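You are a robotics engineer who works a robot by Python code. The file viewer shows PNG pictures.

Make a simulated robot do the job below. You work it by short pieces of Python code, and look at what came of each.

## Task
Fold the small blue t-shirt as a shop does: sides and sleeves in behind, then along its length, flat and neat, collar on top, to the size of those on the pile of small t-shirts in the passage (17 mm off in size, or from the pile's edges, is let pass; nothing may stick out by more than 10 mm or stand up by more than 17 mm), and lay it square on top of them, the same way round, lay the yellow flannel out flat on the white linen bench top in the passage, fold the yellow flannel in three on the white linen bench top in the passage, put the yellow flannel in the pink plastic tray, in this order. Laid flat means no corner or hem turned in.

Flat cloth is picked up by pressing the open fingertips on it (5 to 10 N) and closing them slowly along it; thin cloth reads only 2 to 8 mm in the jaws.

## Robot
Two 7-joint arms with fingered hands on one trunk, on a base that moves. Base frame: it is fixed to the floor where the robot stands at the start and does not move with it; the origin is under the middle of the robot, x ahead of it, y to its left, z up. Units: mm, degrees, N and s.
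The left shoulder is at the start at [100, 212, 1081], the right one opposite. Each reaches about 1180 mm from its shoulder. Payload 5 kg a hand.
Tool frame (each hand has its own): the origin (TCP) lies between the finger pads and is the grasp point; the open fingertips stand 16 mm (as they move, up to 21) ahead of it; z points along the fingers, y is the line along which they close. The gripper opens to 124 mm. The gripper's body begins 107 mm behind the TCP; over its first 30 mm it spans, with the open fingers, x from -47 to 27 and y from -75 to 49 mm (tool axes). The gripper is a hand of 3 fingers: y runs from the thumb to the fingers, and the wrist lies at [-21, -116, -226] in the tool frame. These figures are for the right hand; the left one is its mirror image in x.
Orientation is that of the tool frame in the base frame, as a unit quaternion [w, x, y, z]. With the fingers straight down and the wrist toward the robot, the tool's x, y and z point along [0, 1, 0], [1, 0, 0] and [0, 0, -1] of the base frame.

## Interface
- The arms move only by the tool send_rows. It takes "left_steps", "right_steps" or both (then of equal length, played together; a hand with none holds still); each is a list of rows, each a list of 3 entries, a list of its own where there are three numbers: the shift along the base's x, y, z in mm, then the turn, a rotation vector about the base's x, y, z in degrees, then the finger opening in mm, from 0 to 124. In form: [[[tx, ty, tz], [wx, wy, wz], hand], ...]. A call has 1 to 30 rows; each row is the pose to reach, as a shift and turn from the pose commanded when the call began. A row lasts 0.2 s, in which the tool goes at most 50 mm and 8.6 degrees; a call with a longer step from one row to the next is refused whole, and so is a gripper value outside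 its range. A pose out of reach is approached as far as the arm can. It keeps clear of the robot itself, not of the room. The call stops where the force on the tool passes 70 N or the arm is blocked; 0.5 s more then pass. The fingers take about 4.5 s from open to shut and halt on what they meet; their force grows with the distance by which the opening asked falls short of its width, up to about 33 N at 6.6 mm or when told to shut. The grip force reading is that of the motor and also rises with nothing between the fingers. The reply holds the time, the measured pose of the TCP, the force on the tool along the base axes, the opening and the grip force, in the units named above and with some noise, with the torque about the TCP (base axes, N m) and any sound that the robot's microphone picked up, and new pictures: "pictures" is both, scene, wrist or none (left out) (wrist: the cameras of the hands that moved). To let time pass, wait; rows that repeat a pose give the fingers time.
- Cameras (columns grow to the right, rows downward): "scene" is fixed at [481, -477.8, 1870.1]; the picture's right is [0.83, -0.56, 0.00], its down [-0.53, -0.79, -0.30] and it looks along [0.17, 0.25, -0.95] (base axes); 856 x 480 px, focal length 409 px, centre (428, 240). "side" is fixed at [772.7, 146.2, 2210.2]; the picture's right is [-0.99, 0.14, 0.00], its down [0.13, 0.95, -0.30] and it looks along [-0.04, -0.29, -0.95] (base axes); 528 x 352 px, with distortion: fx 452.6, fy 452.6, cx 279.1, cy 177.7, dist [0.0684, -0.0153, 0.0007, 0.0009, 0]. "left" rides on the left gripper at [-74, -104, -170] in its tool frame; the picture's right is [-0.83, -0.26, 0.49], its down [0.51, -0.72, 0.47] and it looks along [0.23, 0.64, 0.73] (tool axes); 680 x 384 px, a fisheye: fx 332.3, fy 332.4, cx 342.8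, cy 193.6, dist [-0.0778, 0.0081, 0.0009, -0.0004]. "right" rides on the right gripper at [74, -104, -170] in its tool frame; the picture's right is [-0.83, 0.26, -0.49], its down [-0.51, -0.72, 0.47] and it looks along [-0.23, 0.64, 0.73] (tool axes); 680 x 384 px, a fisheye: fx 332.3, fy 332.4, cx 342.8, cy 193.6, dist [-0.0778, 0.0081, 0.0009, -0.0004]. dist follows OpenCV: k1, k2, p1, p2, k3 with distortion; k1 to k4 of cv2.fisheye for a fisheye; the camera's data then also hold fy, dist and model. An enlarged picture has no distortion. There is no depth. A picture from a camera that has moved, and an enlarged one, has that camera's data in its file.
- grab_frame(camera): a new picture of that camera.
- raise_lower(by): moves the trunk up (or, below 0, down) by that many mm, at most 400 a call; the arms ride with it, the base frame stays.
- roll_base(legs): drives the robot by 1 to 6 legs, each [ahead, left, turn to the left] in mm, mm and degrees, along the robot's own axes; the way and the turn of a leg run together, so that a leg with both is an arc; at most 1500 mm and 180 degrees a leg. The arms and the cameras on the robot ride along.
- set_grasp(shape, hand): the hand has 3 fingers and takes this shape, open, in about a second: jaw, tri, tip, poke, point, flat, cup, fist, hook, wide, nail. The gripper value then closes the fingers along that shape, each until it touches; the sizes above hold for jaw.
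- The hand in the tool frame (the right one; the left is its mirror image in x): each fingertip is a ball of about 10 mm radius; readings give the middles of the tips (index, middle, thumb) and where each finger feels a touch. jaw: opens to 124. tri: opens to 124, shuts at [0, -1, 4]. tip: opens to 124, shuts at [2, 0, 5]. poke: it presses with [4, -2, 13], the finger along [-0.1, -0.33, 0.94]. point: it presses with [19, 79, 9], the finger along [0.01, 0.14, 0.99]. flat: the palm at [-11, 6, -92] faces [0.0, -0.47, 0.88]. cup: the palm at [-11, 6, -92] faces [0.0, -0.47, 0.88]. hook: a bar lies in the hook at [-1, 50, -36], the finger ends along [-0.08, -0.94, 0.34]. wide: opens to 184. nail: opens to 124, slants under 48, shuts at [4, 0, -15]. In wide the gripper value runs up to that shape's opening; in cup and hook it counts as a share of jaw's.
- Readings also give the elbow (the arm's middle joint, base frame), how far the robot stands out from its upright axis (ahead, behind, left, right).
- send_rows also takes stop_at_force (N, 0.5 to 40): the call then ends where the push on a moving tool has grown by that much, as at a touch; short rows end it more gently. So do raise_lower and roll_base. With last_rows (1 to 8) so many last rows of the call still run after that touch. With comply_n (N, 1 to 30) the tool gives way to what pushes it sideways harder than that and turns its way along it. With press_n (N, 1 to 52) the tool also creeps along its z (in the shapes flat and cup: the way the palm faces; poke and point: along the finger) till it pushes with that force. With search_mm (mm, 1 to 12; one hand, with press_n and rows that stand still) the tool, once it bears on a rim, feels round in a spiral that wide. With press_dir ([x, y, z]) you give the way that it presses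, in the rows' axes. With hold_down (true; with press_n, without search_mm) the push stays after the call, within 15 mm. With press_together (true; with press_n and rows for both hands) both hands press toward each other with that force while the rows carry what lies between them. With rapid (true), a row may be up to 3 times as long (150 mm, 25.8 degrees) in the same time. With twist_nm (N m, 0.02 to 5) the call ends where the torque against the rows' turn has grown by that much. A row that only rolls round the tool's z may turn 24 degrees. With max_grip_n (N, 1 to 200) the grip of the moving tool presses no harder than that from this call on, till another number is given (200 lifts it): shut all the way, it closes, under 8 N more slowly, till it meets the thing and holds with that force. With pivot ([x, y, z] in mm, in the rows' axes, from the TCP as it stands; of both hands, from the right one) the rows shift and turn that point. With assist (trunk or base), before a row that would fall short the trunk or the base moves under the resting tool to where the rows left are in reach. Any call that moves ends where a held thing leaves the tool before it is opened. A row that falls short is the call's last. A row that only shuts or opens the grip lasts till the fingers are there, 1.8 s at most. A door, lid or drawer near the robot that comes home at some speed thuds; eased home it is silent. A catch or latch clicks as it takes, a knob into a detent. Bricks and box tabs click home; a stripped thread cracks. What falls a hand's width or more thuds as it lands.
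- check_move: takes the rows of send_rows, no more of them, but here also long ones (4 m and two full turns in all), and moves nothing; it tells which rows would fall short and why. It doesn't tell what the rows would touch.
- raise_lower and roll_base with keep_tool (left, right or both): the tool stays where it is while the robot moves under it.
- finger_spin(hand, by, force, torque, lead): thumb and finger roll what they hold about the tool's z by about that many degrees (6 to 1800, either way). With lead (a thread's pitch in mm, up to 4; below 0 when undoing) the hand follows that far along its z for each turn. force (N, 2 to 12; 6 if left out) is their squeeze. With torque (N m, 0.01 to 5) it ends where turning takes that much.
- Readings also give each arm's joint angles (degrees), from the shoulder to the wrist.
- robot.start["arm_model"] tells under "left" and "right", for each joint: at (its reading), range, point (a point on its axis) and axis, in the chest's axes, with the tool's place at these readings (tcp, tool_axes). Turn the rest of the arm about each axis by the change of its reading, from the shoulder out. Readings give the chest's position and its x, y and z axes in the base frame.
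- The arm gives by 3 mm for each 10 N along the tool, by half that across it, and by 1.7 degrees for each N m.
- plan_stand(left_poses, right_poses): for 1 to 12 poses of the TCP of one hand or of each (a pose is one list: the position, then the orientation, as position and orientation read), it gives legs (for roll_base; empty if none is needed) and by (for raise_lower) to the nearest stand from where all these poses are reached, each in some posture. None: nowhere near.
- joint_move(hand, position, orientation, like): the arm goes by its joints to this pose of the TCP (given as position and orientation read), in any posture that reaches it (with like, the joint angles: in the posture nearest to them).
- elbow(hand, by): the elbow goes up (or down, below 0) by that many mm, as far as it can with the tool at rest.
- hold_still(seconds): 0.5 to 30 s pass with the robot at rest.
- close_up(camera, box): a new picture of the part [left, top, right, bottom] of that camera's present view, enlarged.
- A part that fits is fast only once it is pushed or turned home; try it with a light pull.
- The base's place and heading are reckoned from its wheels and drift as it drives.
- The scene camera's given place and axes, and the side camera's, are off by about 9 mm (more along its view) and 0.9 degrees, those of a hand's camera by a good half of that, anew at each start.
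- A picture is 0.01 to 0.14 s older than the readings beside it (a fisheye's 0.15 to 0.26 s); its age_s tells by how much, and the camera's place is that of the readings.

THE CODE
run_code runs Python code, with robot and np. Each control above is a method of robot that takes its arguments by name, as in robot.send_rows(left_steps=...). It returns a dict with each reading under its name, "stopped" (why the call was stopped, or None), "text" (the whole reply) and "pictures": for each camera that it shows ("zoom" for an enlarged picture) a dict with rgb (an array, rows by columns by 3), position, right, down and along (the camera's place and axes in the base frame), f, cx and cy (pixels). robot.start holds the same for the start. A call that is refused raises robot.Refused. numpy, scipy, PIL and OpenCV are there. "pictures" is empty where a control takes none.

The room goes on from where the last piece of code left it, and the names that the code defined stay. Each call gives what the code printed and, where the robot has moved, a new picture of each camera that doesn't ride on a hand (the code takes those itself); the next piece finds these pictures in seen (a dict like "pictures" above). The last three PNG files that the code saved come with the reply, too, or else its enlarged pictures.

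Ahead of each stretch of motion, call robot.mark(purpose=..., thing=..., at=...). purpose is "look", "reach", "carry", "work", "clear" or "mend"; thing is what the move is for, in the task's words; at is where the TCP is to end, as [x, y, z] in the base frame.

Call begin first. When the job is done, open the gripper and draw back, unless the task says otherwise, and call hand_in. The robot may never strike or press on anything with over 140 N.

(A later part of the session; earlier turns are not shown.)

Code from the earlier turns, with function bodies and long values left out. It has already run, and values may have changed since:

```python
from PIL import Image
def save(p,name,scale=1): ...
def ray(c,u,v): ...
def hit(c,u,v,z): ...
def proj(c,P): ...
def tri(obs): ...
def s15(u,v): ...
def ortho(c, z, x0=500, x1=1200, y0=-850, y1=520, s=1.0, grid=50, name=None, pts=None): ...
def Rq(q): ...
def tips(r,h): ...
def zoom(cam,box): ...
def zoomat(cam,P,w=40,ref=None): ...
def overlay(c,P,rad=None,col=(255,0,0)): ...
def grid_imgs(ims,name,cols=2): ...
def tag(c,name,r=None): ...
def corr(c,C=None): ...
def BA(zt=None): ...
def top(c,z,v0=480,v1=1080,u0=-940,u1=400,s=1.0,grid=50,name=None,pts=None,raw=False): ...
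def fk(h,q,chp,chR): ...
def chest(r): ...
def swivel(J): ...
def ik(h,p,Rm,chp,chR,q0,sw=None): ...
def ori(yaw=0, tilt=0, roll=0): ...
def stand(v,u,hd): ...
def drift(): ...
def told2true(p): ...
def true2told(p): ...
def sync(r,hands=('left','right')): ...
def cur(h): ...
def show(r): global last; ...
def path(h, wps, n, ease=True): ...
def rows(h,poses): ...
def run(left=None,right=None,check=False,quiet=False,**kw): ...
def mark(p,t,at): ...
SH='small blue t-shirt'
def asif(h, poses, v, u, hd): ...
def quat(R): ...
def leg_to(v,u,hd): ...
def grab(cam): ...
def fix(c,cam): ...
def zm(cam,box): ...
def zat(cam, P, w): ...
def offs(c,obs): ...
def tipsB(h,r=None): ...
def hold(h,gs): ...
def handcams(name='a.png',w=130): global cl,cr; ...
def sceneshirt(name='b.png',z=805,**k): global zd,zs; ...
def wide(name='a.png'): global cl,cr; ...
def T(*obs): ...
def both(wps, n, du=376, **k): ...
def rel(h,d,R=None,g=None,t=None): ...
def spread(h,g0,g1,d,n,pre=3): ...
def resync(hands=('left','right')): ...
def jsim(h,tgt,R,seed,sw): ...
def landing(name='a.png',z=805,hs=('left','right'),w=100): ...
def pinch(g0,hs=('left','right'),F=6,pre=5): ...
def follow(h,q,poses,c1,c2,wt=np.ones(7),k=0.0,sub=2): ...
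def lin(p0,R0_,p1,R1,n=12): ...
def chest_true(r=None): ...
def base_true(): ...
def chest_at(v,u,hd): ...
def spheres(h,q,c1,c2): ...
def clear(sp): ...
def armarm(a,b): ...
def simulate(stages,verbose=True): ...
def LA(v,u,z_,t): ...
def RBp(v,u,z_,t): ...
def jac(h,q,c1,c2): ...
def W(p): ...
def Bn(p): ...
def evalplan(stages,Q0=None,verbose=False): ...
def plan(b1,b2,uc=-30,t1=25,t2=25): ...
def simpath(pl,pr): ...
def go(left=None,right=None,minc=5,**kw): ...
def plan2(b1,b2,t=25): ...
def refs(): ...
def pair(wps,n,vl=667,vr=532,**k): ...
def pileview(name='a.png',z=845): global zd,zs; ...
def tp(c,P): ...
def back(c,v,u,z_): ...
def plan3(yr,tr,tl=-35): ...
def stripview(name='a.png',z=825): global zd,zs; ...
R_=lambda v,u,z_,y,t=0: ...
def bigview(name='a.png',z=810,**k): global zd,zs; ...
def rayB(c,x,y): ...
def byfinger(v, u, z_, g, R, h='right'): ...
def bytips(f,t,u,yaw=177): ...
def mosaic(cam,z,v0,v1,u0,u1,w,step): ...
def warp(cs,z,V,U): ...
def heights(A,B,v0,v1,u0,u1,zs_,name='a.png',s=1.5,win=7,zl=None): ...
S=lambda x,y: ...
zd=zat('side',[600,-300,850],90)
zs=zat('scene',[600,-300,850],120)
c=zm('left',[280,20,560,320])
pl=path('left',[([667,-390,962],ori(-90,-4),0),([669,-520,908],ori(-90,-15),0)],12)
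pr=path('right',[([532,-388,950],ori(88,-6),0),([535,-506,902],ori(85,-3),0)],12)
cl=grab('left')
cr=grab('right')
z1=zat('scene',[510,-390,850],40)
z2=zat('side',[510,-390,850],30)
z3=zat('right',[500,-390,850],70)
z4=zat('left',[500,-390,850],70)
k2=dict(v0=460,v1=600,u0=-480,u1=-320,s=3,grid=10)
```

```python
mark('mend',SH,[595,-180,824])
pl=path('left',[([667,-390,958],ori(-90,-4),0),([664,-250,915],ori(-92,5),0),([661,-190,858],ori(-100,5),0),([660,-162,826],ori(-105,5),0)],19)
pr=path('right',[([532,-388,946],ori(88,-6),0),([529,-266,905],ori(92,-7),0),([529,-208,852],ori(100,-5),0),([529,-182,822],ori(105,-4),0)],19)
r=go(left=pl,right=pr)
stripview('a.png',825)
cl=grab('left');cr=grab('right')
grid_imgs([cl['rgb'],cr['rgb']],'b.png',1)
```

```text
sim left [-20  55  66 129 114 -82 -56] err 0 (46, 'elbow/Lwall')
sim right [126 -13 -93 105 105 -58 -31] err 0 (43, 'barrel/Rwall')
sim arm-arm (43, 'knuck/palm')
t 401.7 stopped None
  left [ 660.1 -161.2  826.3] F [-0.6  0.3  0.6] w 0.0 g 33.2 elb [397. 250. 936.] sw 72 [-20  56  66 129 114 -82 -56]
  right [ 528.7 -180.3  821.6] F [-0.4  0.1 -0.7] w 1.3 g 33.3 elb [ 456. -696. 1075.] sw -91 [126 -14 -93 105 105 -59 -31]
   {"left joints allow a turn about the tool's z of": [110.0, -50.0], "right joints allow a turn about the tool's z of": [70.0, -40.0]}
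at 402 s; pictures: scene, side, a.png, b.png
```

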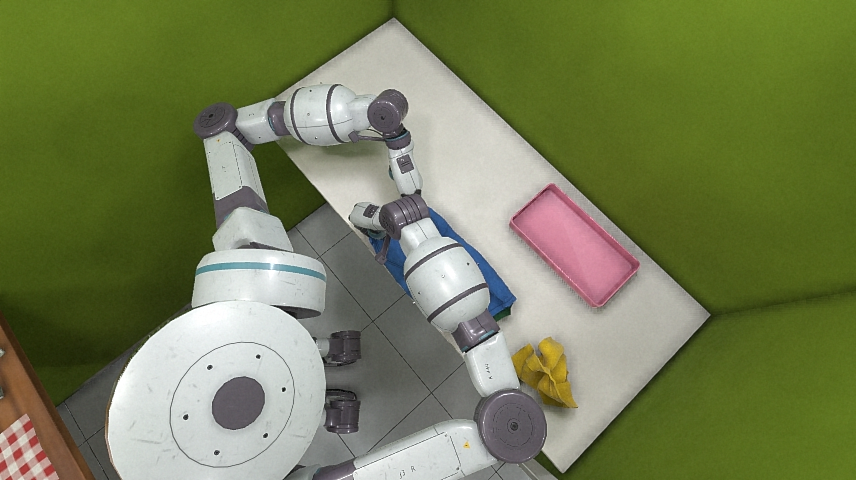

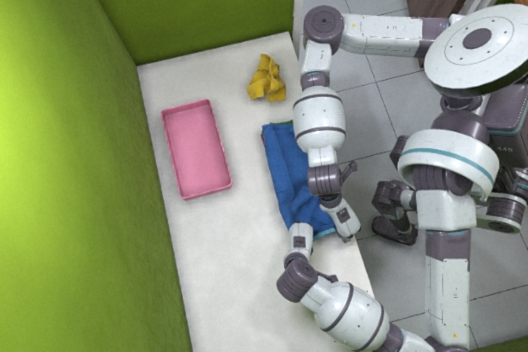

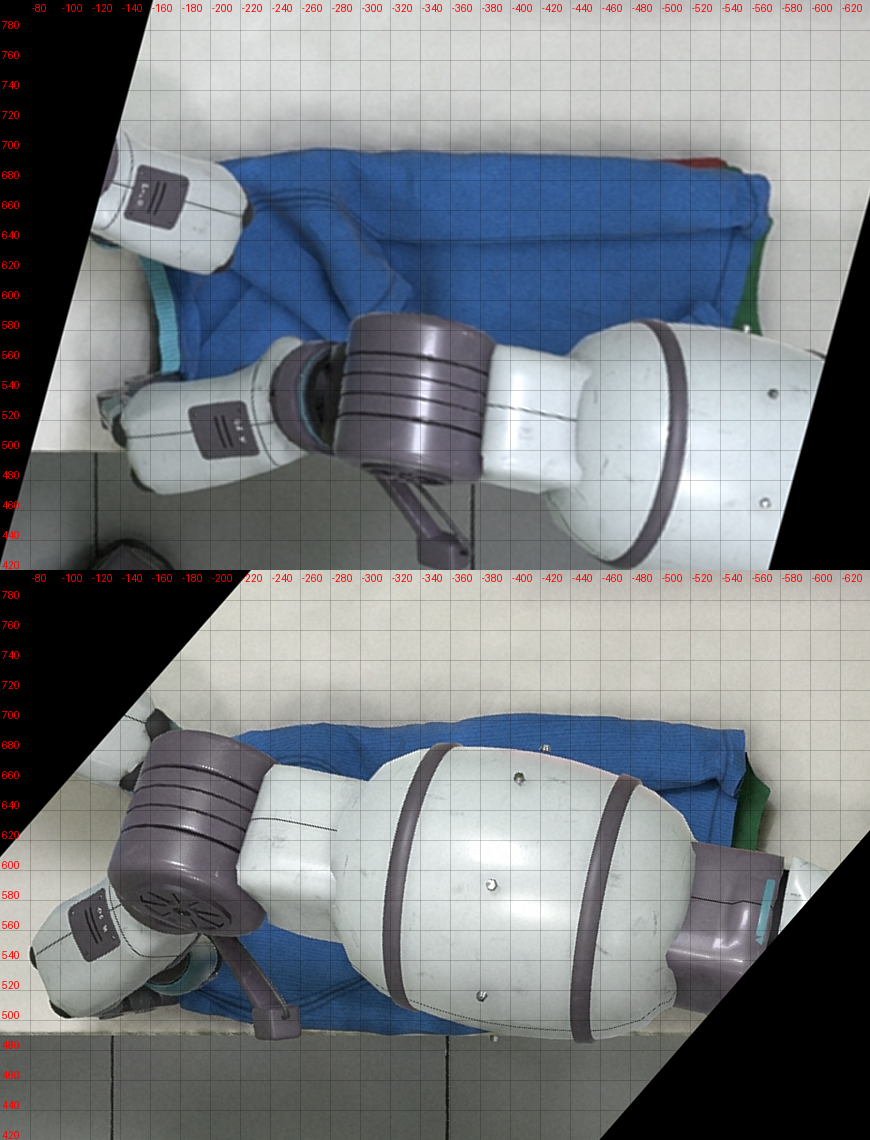

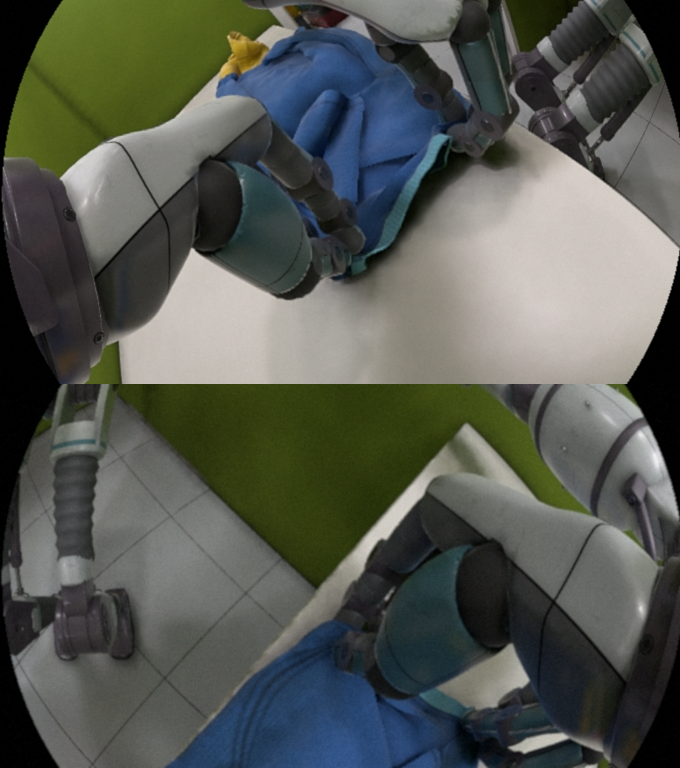

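```python
p,R,g=cur('right')
print(evalplan([dict(name='a',right=R_(520,-180,880,100,-4),n=4),dict(name='b',right=R_(450,-370,925,20,0),n=12),dict(name='c',right=R_(535,-385,865,5,0),n=6),dict(name='d',right=R_(590,-385,870,5,0),n=6)],verbose=True))
```

```text
a arm-arm (51, 'knuck/palm')
     l [-20  56  66 129 114 -82 -57] err 0 (45, 'elbow/Lwall') elb [397 250 935]
     r [130 -12 -88 108 106 -59 -23] err 0 (91, 'knuck/bench') elb [ 451 -704 1113]
b arm-arm (81, 'knuck/knuck')
     l [-20  56  66 129 114 -82 -57] err 0 (45, 'elbow/Lwall') elb [397 250 935]
     r [123  10 -75 143  64 -89  70] err 7 (46, 'elbow/Rwall') elb [ 344 -861 1058]
c arm-arm (177, 'knuck/knuck')
     l [-20  56  66 129 114 -82 -57] err 0 (45, 'elbow/Lwall') elb [397 250 935]
     r [119   9 -84 134  52 -92  77] err 0 (45, 'elbow/Rwall') elb [ 352 -849 1022]
d arm-arm (158, 'knuck/knuck')
     l [-20  56  66 129 114 -82 -57] err 0 (45, 'elbow/Lwall') elb [397 250 935]
     r [119   7 -83 127  53 -88  72] err 0 (43, 'elbow/Rwall') elb [ 362 -839 1027]
((43, 'd right elbow/Rwall'), 7, {'left': array([-20.2,  55.7,  66.1, 128.6, 113.9, -81.7, -56.5]), 'right': array([119.37636574,   6.85769583, -82.98094096, 126.81304102,
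        52.57670093, -88.16769897,  72.23512017])})
at 402 s; pictures: none, as the robot has not moved
```

```python
mark('mend',SH,[455,-365,925])
d=np.array([np.cos(np.radians(105)),np.sin(np.radians(105)),0])
p,R,g=cur('right')
ps=[(p+d*14*x/42+np.array([0,0,3*x/42]),R,x) for x in (8,15,22,29,36,42)]
r=go(right=ps)
pr=path('right',[([523,-168,875],ori(103,-4),46),([480,-280,925],ori(65,4),46),([455,-365,925],ori(28,12),46)],16)
r=go(right=pr)
stripview('a.png',835)
cl=grab('left');cr=grab('right')
grid_imgs([cl['rgb'],cr['rgb']],'b.png',1)
grid_imgs([zd['rgb'],zs['rgb']],'c.png',1)
```

```text
sim right [126 -15 -93 105 105 -58 -30] err 0 (77, 'knuck/bench')
sim arm-arm (43, 'knuck/palm')
t 403.4 stopped None
  left [ 659.8 -161.6  826.6] F [-0.6  0.3  0.3] w 0.0 g 32.9 elb [395. 250. 935.] sw 72 [-20  56  66 129 114 -82 -57]
  right [ 525.1 -167.2  825.4] F [-1.1  0.4 -0.9] w 36.9 g 0.1 elb [ 460. -685. 1077.] sw -91 [126 -15 -92 105 105 -59 -30]
   {"right joints allow a turn about the tool's z of": [70.0, -40.0]}
sim right [  88    1  -57  143   44 -105   38] err 37 (49, 'elbow/Rwall')
sim arm-arm (51, 'knuck/palm')
Traceback (most recent call last):
  File "code179", line 7, in <module>
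    r=go(right=pr)
  File "code63", line 11, in go
    if not ok or aa[0]<0: raise RuntimeError('not run: clearance')
                          ^^^^^^^^^^^^^^^^^^^^^^^^^^^^^^^^^^^^^^^^
RuntimeError: not run: clearance
at 403 s; pictures: scene, side
```

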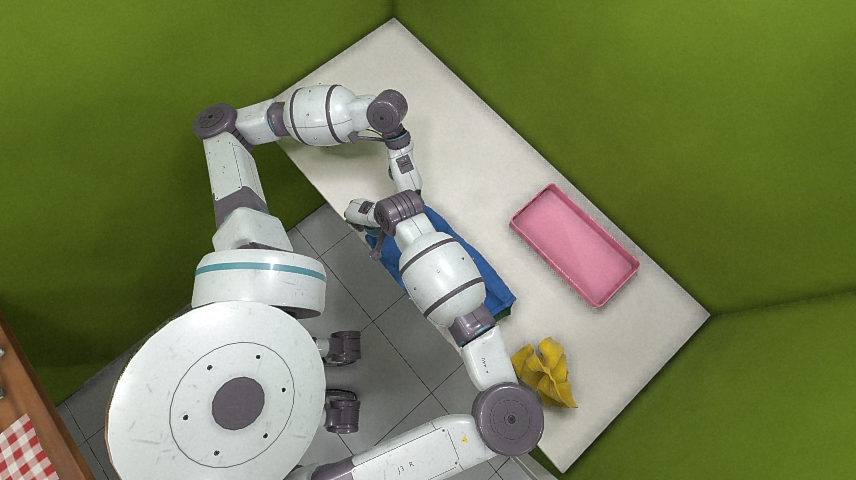

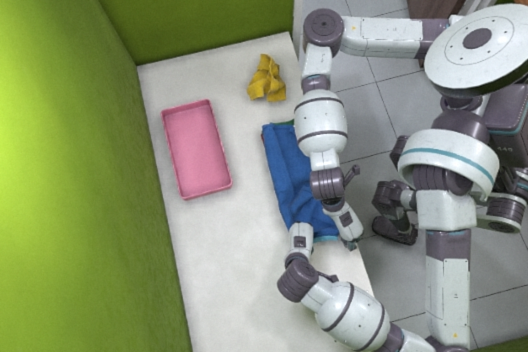

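```python
pr=path('right',[([523,-168,875],ori(103,-4),46),([462,-320,925],ori(103,-6),46)],9)
r=go(right=pr)
stripview('a.png',835)
cl=grab('left');cr=grab('right')
grid_imgs([cl['rgb'],cr['rgb']],'b.png',1)
grid_imgs([zd['rgb'],zs['rgb']],'c.png',1)
```

```text
sim right [131   5 -83 122 112 -66 -28] err 0 (43, 'elbow/Rwall')
sim arm-arm (51, 'knuck/palm')
t 405.7 stopped None
  left [ 659.8 -162.   826.9] F [-0.4  0.2  0.5] w 0.0 g 32.9 elb [395. 250. 934.] sw 72 [-20  56  66 129 114 -82 -57]
  right [ 461.7 -320.8  924.5] F [-0.8  0.3 -0.9] w 46.2 g 0.0 elb [ 369. -828. 1152.] sw -94 [135   5 -85 122 114 -62 -30]
   {"right joints allow a turn about the tool's z of": [50.0, -160.0]}
at 406 s; pictures: scene, side, a.png, b.png, c.png
```

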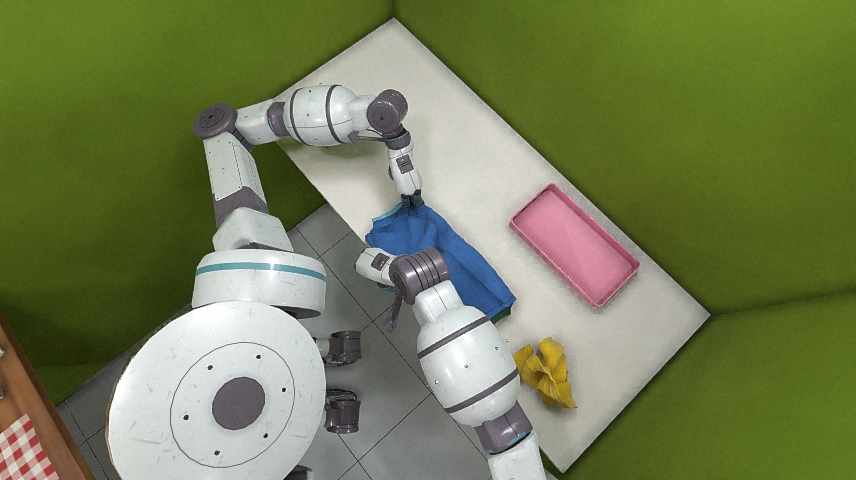

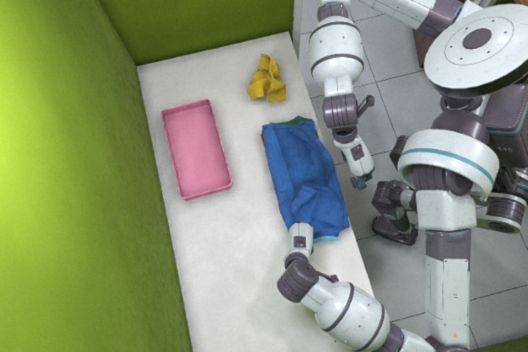

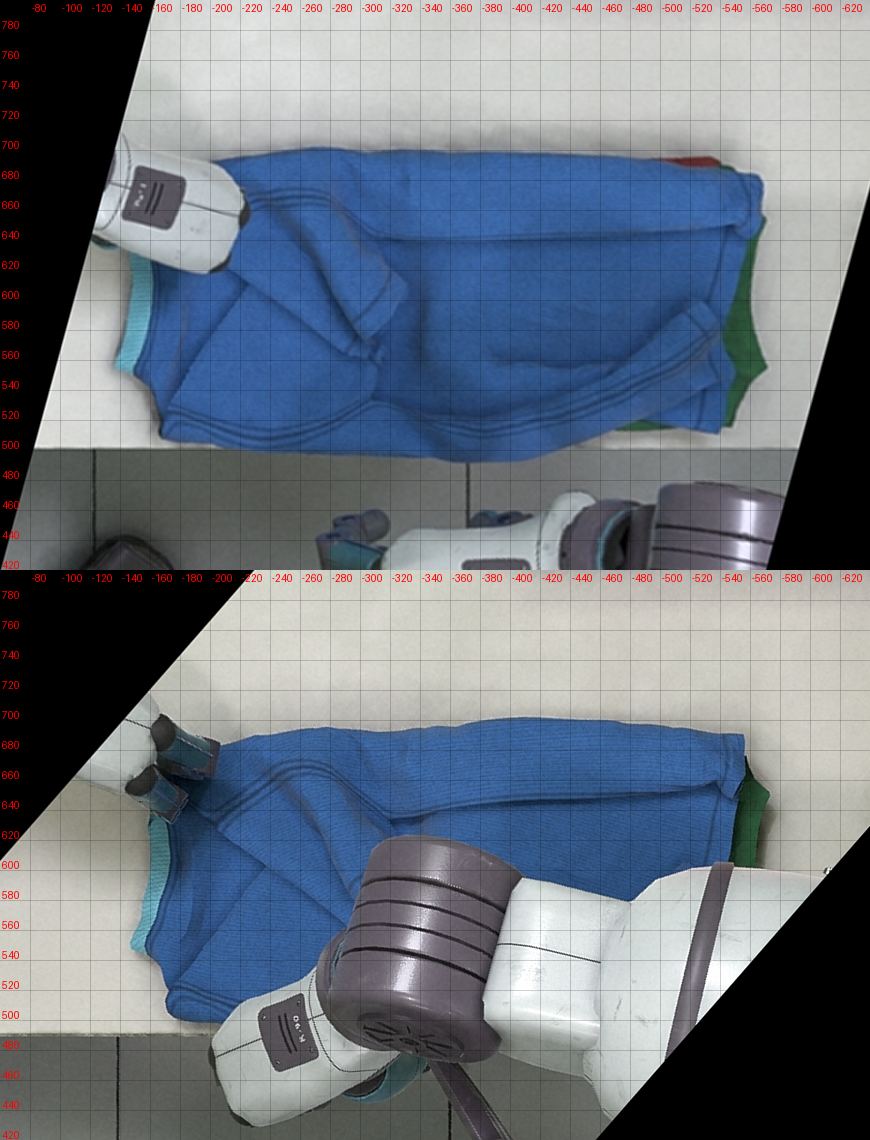

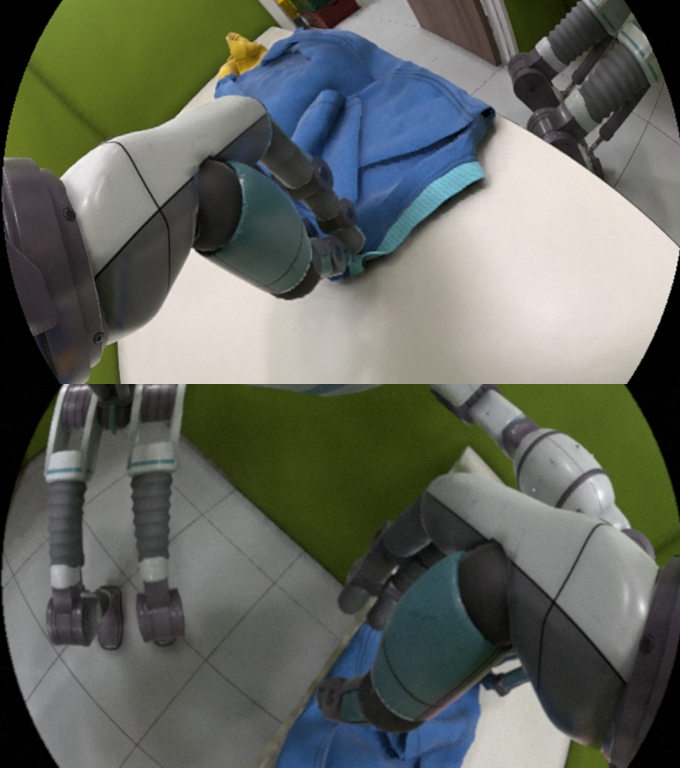

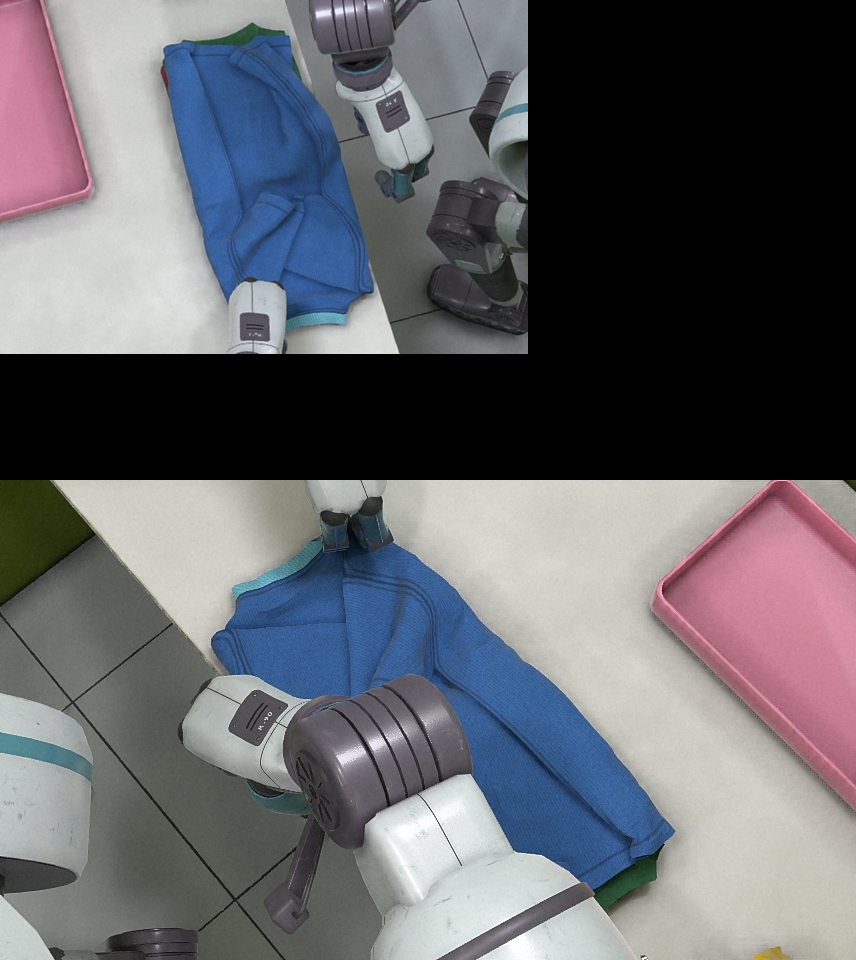

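```python
z2=zat('side',[560,-400,850],55);z4=zm('left',[220,15,460,175]);z3=zm('right',[250,220,520,384])
print(z2['rgb'].shape,z4['rgb'].shape,z3['rgb'].shape)
Image.fromarray(z2['rgb']).resize((1056,708),Image.LANCZOS).save('a.png')
Image.fromarray(z4['rgb']).resize((z4['rgb'].shape[1]*2,z4['rgb'].shape[0]*2),Image.LANCZOS).save('b.png')
Image.fromarray(z3['rgb']).save('c.png')
```

```text
(354, 528, 3) (680, 680, 3) (680, 680, 3)
at 406 s; pictures: a.png, b.png, c.png
```

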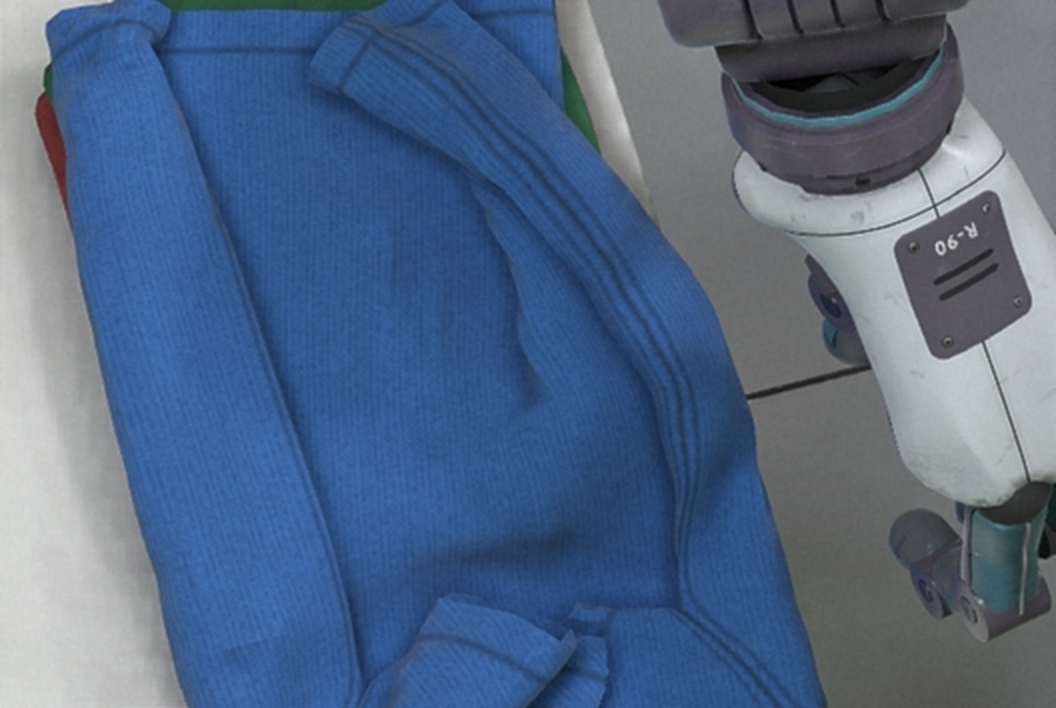

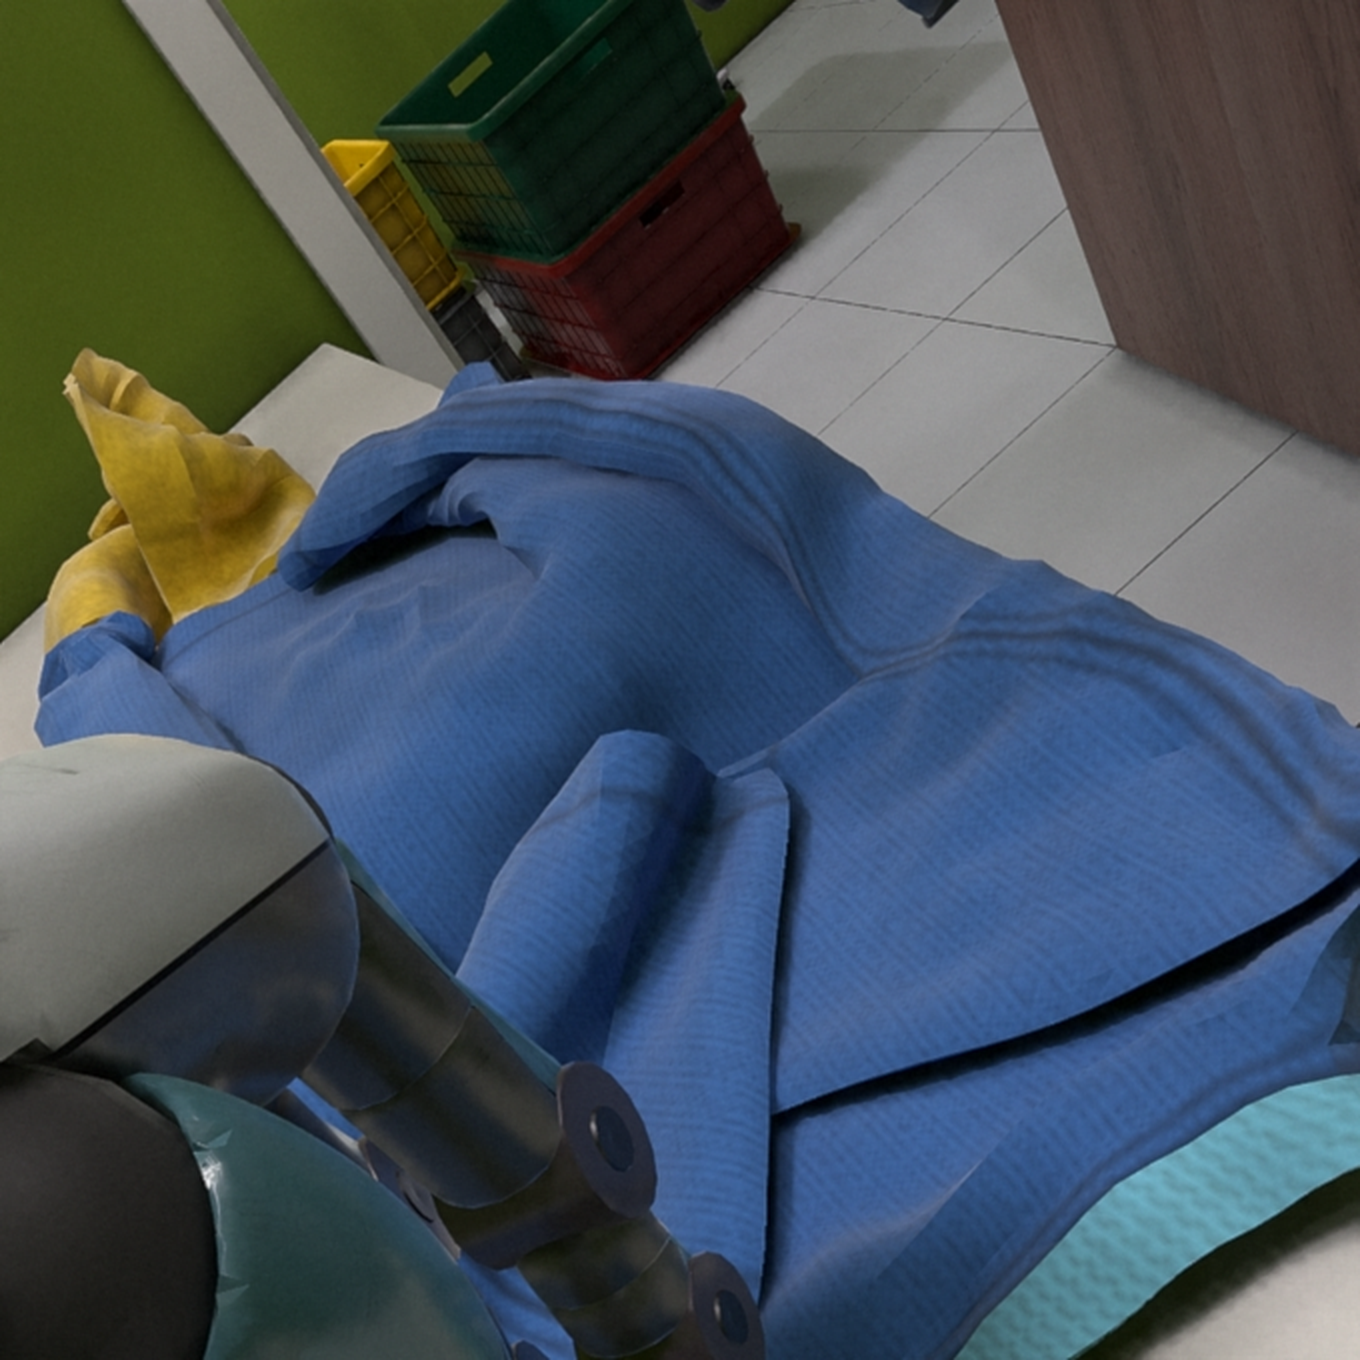

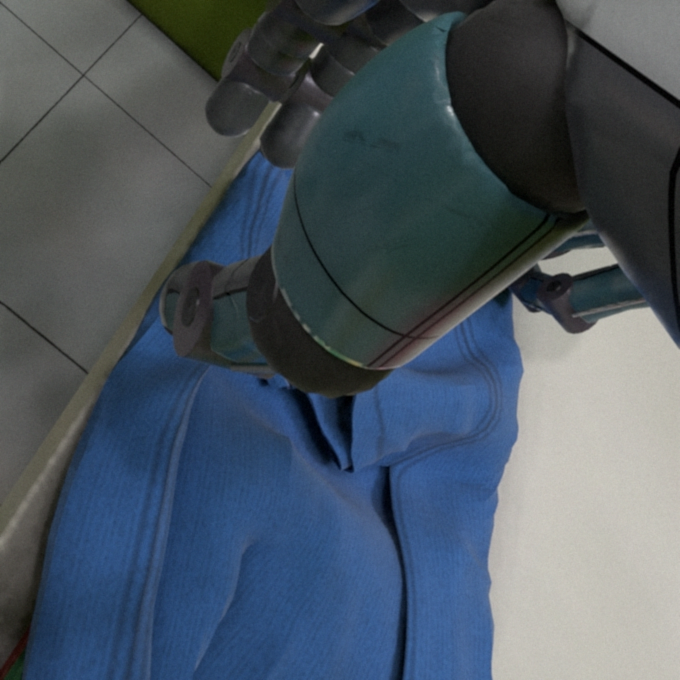

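```python
B=mosaic('side',840,470,720,-480,-240,44,120)
A=[zm('right',[250,290,350,384]),zm('right',[320,290,420,384]),zm('right',[380,290,480,384])]
Z,Q,V,U=heights(A,B,470,720,-480,-240,np.arange(800,896,2.0),s=1.0,win=6)
k2=dict(v0=470,v1=720,u0=-480,u1=-240,s=2.2,grid=20)
grid_imgs([top(z,zz,**k2) for zz in (840,860) for z in (z2,z3,z4)],'b.png',3)
```

```text
at 406 s; pictures: a.png, b.png
```

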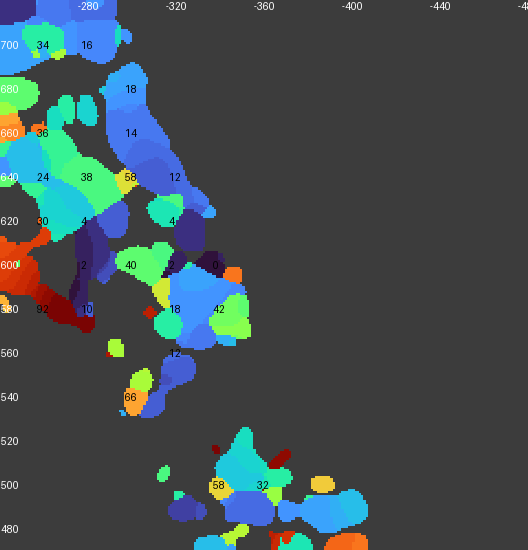

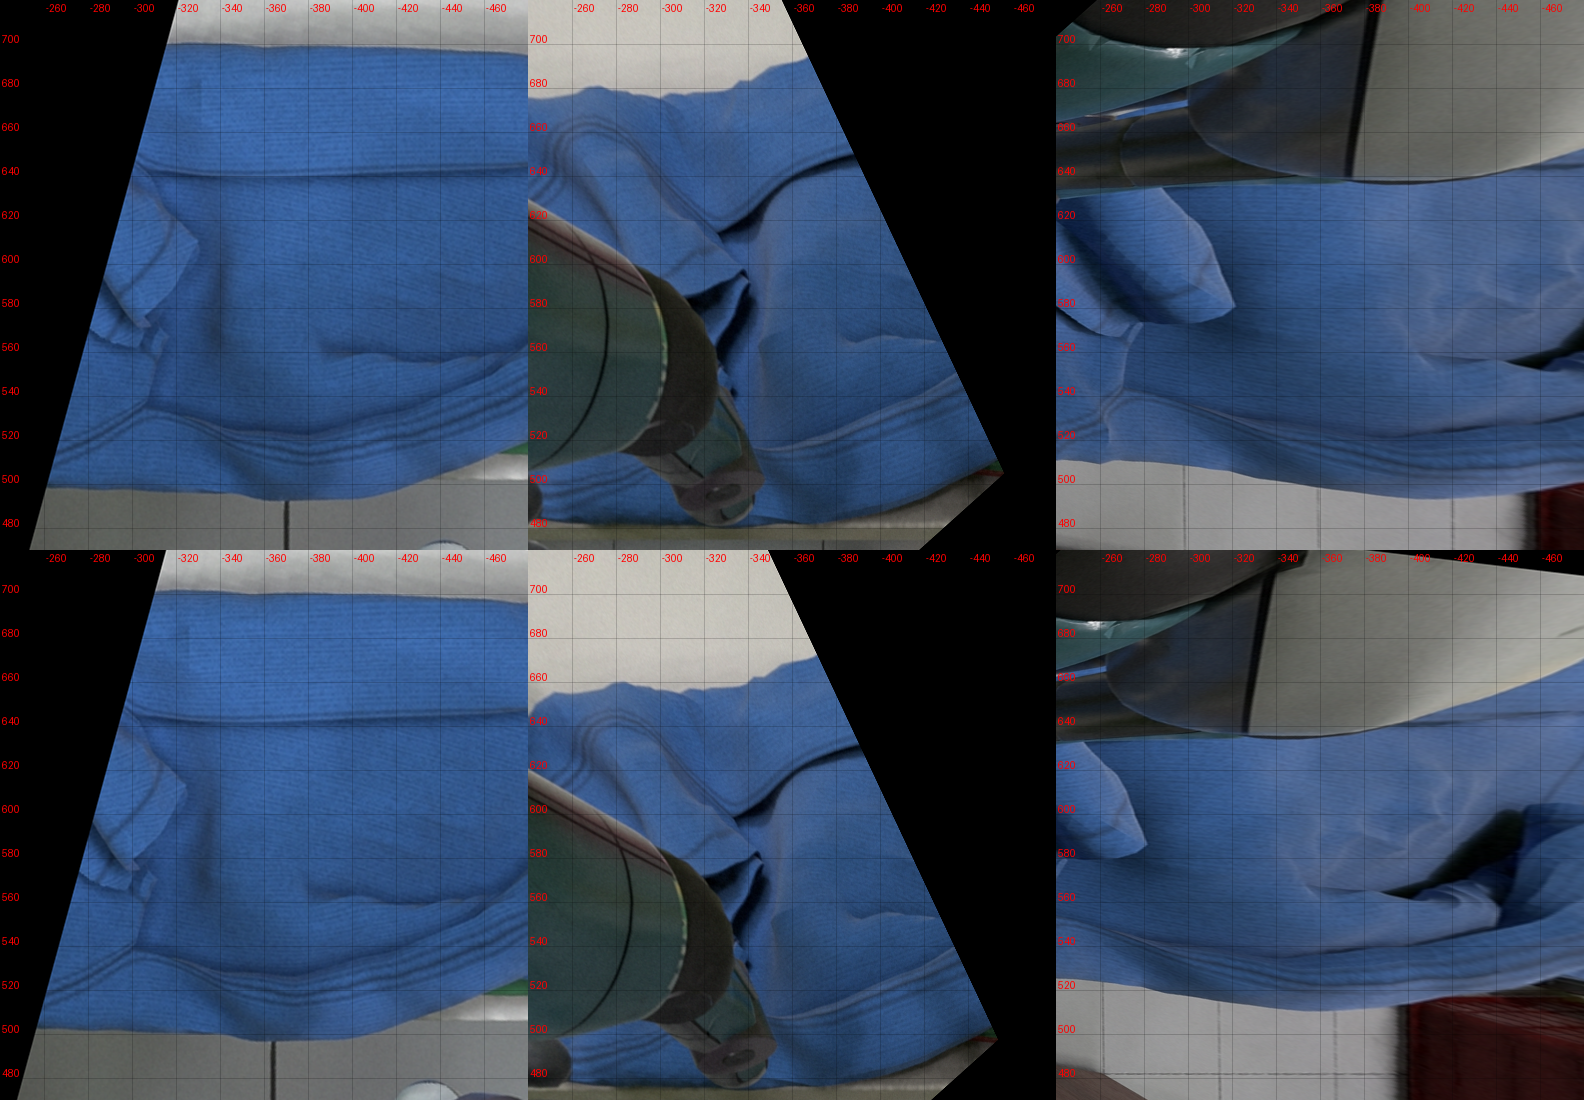

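```python
print('corner',T((z2,156,42),(z4,147,293)))
print('cross',T((z2,236,89),(z4,228,229)))
print('pleat end',T((z2,268,198),(z4,270,287)))
print('armpit',T((z2,341,304),(z4,432,339)))
print('cuff',T((z2,288,303),(z4,360,388)))
for yaw in (0,15,30):
    print(yaw)
    o=evalplan([dict(name='a',right=R_(560,-420,940,60,-25),n=10),dict(name='b',right=R_(590,-490,880,yaw,-40),n=10),dict(name='c',right=R_(520,-370,885,yaw,-40),n=8),dict(name='d',right=R_(590,-370,880,yaw,-40),n=6)],verbose=True)
```

```text
corner (array([ 602. , -515.6,  844. ]), [0.0, 0.0])
cross (array([ 555.1, -463.6,  855.2]), [5.8, 5.8])
pleat end (array([ 561.1, -386.6,  847.6]), [0.2, 0.2])
armpit (array([ 529.6, -312.2,  814.2]), [0.2, 0.2])
cuff (array([ 564.1, -322.3,  813.8]), [0.7, 0.7])
0
a arm-arm (157, 'knuck/knuck')
     l [-20  55  66 129 114 -82 -57] err 0 (45, 'elbow/Lwall') elb [395 250 935]
     r [149   6 -95 111 110 -67   3] err 0 (47, 'elbow/Rwall') elb [ 344 -811 1263]
b arm-arm (167, 'knuck/knuck')
     l [-20  55  66 129 114 -82 -57] err 0 (45, 'elbow/Lwall') elb [395 250 935]
     r [ 152    4 -111  102  115  -70   48] err 0 (65, 'knuck/pile') elb [ 345 -800 1276]
c arm-arm (146, 'knuck/knuck')
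     l [-20  55  66 129 114 -82 -57] err 0 (45, 'elbow/Lwall') elb [395 250 935]
     r [ 156   -3 -106  111  117  -66   63] err 0 (66, 'knuck/pile') elb [ 369 -742 1307]
d arm-arm (133, 'knuck/knuck')
     l [-20  56  66 129 114 -82 -57] err 0 (45, 'elbow/Lwall') elb [395 250 935]
     r [ 153   -7 -107   99  117  -69   56] err 0 (65, 'knuck/pile') elb [ 395 -722 1282]
15
a arm-arm (157, 'knuck/knuck')
     l [-20  55  66 129 114 -82 -57] err 0 (45, 'elbow/Lwall') elb [395 250 935]
     r [149   6 -95 111 110 -67   3] err 0 (47, 'elbow/Rwall') elb [ 344 -811 1263]
b arm-arm (166, 'knuck/knuck')
     l [-20  55  66 129 114 -82 -57] err 0 (45, 'elbow/Lwall') elb [395 250 935]
     r [ 151    3 -109  101  114  -72   34] err 0 (65, 'knuck/pile') elb [ 355 -795 1267]
c arm-arm (128, 'knuck/knuck')
     l [-20  55  66 129 114 -82 -57] err 0 (45, 'elbow/Lwall') elb [395 250 935]
     r [ 154   -4 -105  110  115  -68   50] err 0 (66, 'knuck/pile') elb [ 380 -736 1296]
d arm-arm (114, 'knuck/knuck')
     l [-20  56  66 129 114 -82 -57] err 0 (45, 'elbow/Lwall') elb [395 250 935]
     r [ 152   -8 -106   98  116  -71   43] err 0 (65, 'knuck/pile') elb [ 404 -715 1272]
30
a arm-arm (157, 'knuck/knuck')
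     l [-20  55  66 129 114 -82 -57] err 0 (45, 'elbow/Lwall') elb [395 250 935]
     r [149   6 -95 111 110 -67   3] err 0 (47, 'elbow/Rwall') elb [ 344 -811 1263]
b arm-arm (165, 'knuck/knuck')
     l [-20  55  66 129 114 -82 -57] err 0 (45, 'elbow/Lwall') elb [395 250 935]
     r [ 150    2 -107  101  112  -74   21] err 0 (65, 'knuck/pile') elb [ 362 -791 1260]
c arm-arm (113, 'knuck/knuck')
     l [-20  55  66 129 114 -82 -57] err 0 (45, 'elbow/Lwall') elb [395 250 935]
     r [ 153   -5 -103  109  114  -70   37] err 0 (66, 'knuck/pile') elb [ 389 -730 1286]
d arm-arm (96, 'knuck/knuck')
     l [-20  56  66 129 114 -82 -57] err 0 (45, 'elbow/Lwall') elb [395 250 935]
     r [ 150   -9 -104   98  114  -73   30] err 0 (66, 'knuck/pile') elb [ 411 -709 1263]
at 406 s; pictures: none, as the robot has not moved
```

```python
for yl,tl in ((-115,5),(-130,5),(-145,5)):
    print(yl)
    o=evalplan([dict(name='a',left=R_(655,-155,880,-105,5),right=R_(520,-450,920,95,-10),n=8),dict(name='b',left=R_(535,-200,850,yl,tl),right=R_(545,-527,885,90,-12),n=10),dict(name='c',left=R_(530,-200,822,yl,tl),right=R_(545,-527,855,90,-12),n=4),dict(name='d',left=R_(548,-172,822,yl,tl),n=4)],verbose=True)
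```

```text
-115
a arm-arm (179, 'knuck/knuck')
     l [-19  56  73 129 118 -86 -52] err 0 (45, 'elbow/Lwall') elb [403 249 940]
     r [134  16 -87 117 115 -69 -37] err 0 (45, 'elbow/Rwall') elb [ 303 -892 1148]
b arm-arm (201, 'knuck/knuck')
     l [-59  56  90 143 126 -64 -66] err 14 (17, 'elbow/Lwall') elb [ 370  278 1101]
     r [133  22 -90 114 112 -70 -41] err 0 (45, 'fore0/Rwall') elb [ 267 -920 1130]
c arm-arm (214, 'knuck/knuck')
     l [-59  57  85 143 123 -61 -68] err 17 (17, 'elbow/Lwall') elb [ 371  278 1098]
     r [131  22 -92 114 110 -68 -41] err 0 (44, 'fore0/Rwall') elb [ 268 -921 1114]
d arm-arm (219, 'knuck/knuck')
     l [-62  54  87 142 126 -62 -73] err 10 (14, 'elbow/Lwall') elb [ 351  281 1115]
     r [131  22 -92 114 110 -68 -41] err 0 (44, 'fore0/Rwall') elb [ 268 -921 1114]
-130
a arm-arm (179, 'knuck/knuck')
     l [-19  56  73 129 118 -86 -52] err 0 (45, 'elbow/Lwall') elb [403 249 940]
     r [134  16 -87 117 115 -69 -37] err 0 (45, 'elbow/Rwall') elb [ 303 -892 1148]
b arm-arm (200, 'knuck/knuck')
     l [-20  57  66 142 121 -88 -62] err 0 (46, 'elbow/Lwall') elb [409 248 942]
     r [133  22 -90 114 112 -70 -41] err 0 (45, 'fore0/Rwall') elb [ 267 -920 1130]
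c arm-arm (208, 'knuck/knuck')
     l [-21  56  62 143 118 -87 -65] err 0 (44, 'elbow/Lwall') elb [396 251 938]
     r [131  22 -92 114 110 -68 -41] err 0 (44, 'fore0/Rwall') elb [ 268 -921 1114]
d arm-arm (215, 'knuck/knuck')
     l [-22  54  65 139 119 -91 -69] err 0 (42, 'elbow/Lwall') elb [380 253 933]
     r [131  22 -92 114 110 -68 -41] err 0 (44, 'fore0/Rwall') elb [ 268 -921 1114]
-145
a arm-arm (179, 'knuck/knuck')
     l [-19  56  73 129 118 -86 -52] err 0 (45, 'elbow/Lwall') elb [403 249 940]
     r [134  16 -87 117 115 -69 -37] err 0 (45, 'elbow/Rwall') elb [ 303 -892 1148]
b arm-arm (200, 'knuck/knuck')
     l [-19  63  63 140 125 -93 -72] err 0 (46, 'elbow/Lwall') elb [453 240 963]
     r [133  22 -90 114 112 -70 -41] err 0 (45, 'fore0/Rwall') elb [ 267 -920 1130]
c arm-arm (208, 'knuck/knuck')
     l [-21  62  60 141 121 -91 -75] err 0 (53, 'elbow/Lwall') elb [443 242 960]
     r [131  22 -92 114 110 -68 -41] err 0 (44, 'fore0/Rwall') elb [ 268 -921 1114]
d arm-arm (215, 'knuck/knuck')
     l [-21  60  62 138 122 -95 -78] err 0 (48, 'elbow/Lwall') elb [425 247 952]
     r [131  22 -92 114 110 -68 -41] err 0 (44, 'fore0/Rwall') elb [ 268 -921 1114]
at 406 s; pictures: none, as the robot has not moved
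```

```python
mark('mend',SH,[538,-200,835])
d=-np.array([np.cos(np.radians(-105)),np.sin(np.radians(-105)),0])
p,R,g=cur('left')
pl=[(p+d*12*x/42+np.array([0,0,2*x/42]),R,x) for x in (7,14,21,28,35,42,44)]
pr=path('right',[([520,-450,920],ori(95,-10),30)],7)
r=go(left=pl,right=pr)
pl=path('left',[([660,-150,875],ori(-110,5),44),([590,-185,880],ori(-130,7),25),([536,-202,838],ori(-140,6),10)],12)
pr=path('right',[([543,-520,900],ori(90,-12),10),([543,-524,874],ori(90,-10),10)],12)
r=go(left=pl,right=pr)
print(tipsB('left'),tipsB('right'))
landing('a.png',830,hs=('left','right'),w=80)
stripview('b.png',830)
```

```text
sim left [-20  55  67 128 114 -83 -58] err 0 (44, 'elbow/Lwall')
sim right [135  16 -87 117 115 -69 -37] err 0 (45, 'elbow/Rwall')
sim arm-arm (183, 'knuck/knuck')
t 407.6 stopped None
  left [ 663.3 -149.9  829. ] F [-0.3  0.1  0.2] w 32.7 g 0.1 elb [390. 251. 934.] sw 71 [-20  55  67 128 114 -83 -58]
  right [ 520.2 -450.1  920.3] F [-0.9  0.5 -1. ] w 28.3 g 0.2 elb [ 303. -891. 1150.] sw -94 [134  16 -87 117 115 -69 -37]
   {"left joints allow a turn about the tool's z of": [120.0, -60.0], "right joints allow a turn about the tool's z of": [190.0, -150.0]}
sim left [-20  61  62 140 123 -90 -71] err 0 (45, 'elbow/Lwall')
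sim right [131  22 -91 114 112 -69 -42] err 0 (44, 'fore0/Rwall')
sim arm-arm (207, 'knuck/knuck')
t 410.6 stopped None
  left [ 536.4 -201.3  837.8] F [-0.7  0.2  0.6] w 11.8 g 2.9 elb [436. 244. 957.] sw 75 [-20  61  61 140 123 -90 -71]
  right [ 543.6 -523.4  873.5] F [-0.4  1.  -1. ] w 9.7 g 0.1 elb [ 265. -923. 1120.] sw -93 [131  22 -91 114 112 -68 -42]
   {"left joints allow a turn about the tool's z of": [80.0, -20.0], "right joints allow a turn about the tool's z of": [190.0, -150.0]}
[[ 525.21480741 -199.04601382  836.86094991]
 [ 538.28673322 -220.17260521  836.29359451]
 [ 540.17913823 -196.08325897  837.03669681]] [[ 535.4833581  -509.76644684  866.13246762]
 [ 559.98348253 -509.69793991  865.83378744]
 [ 544.10808248 -539.09881297  873.02060429]]
at 411 s; pictures: scene, side, a.png, b.png
```

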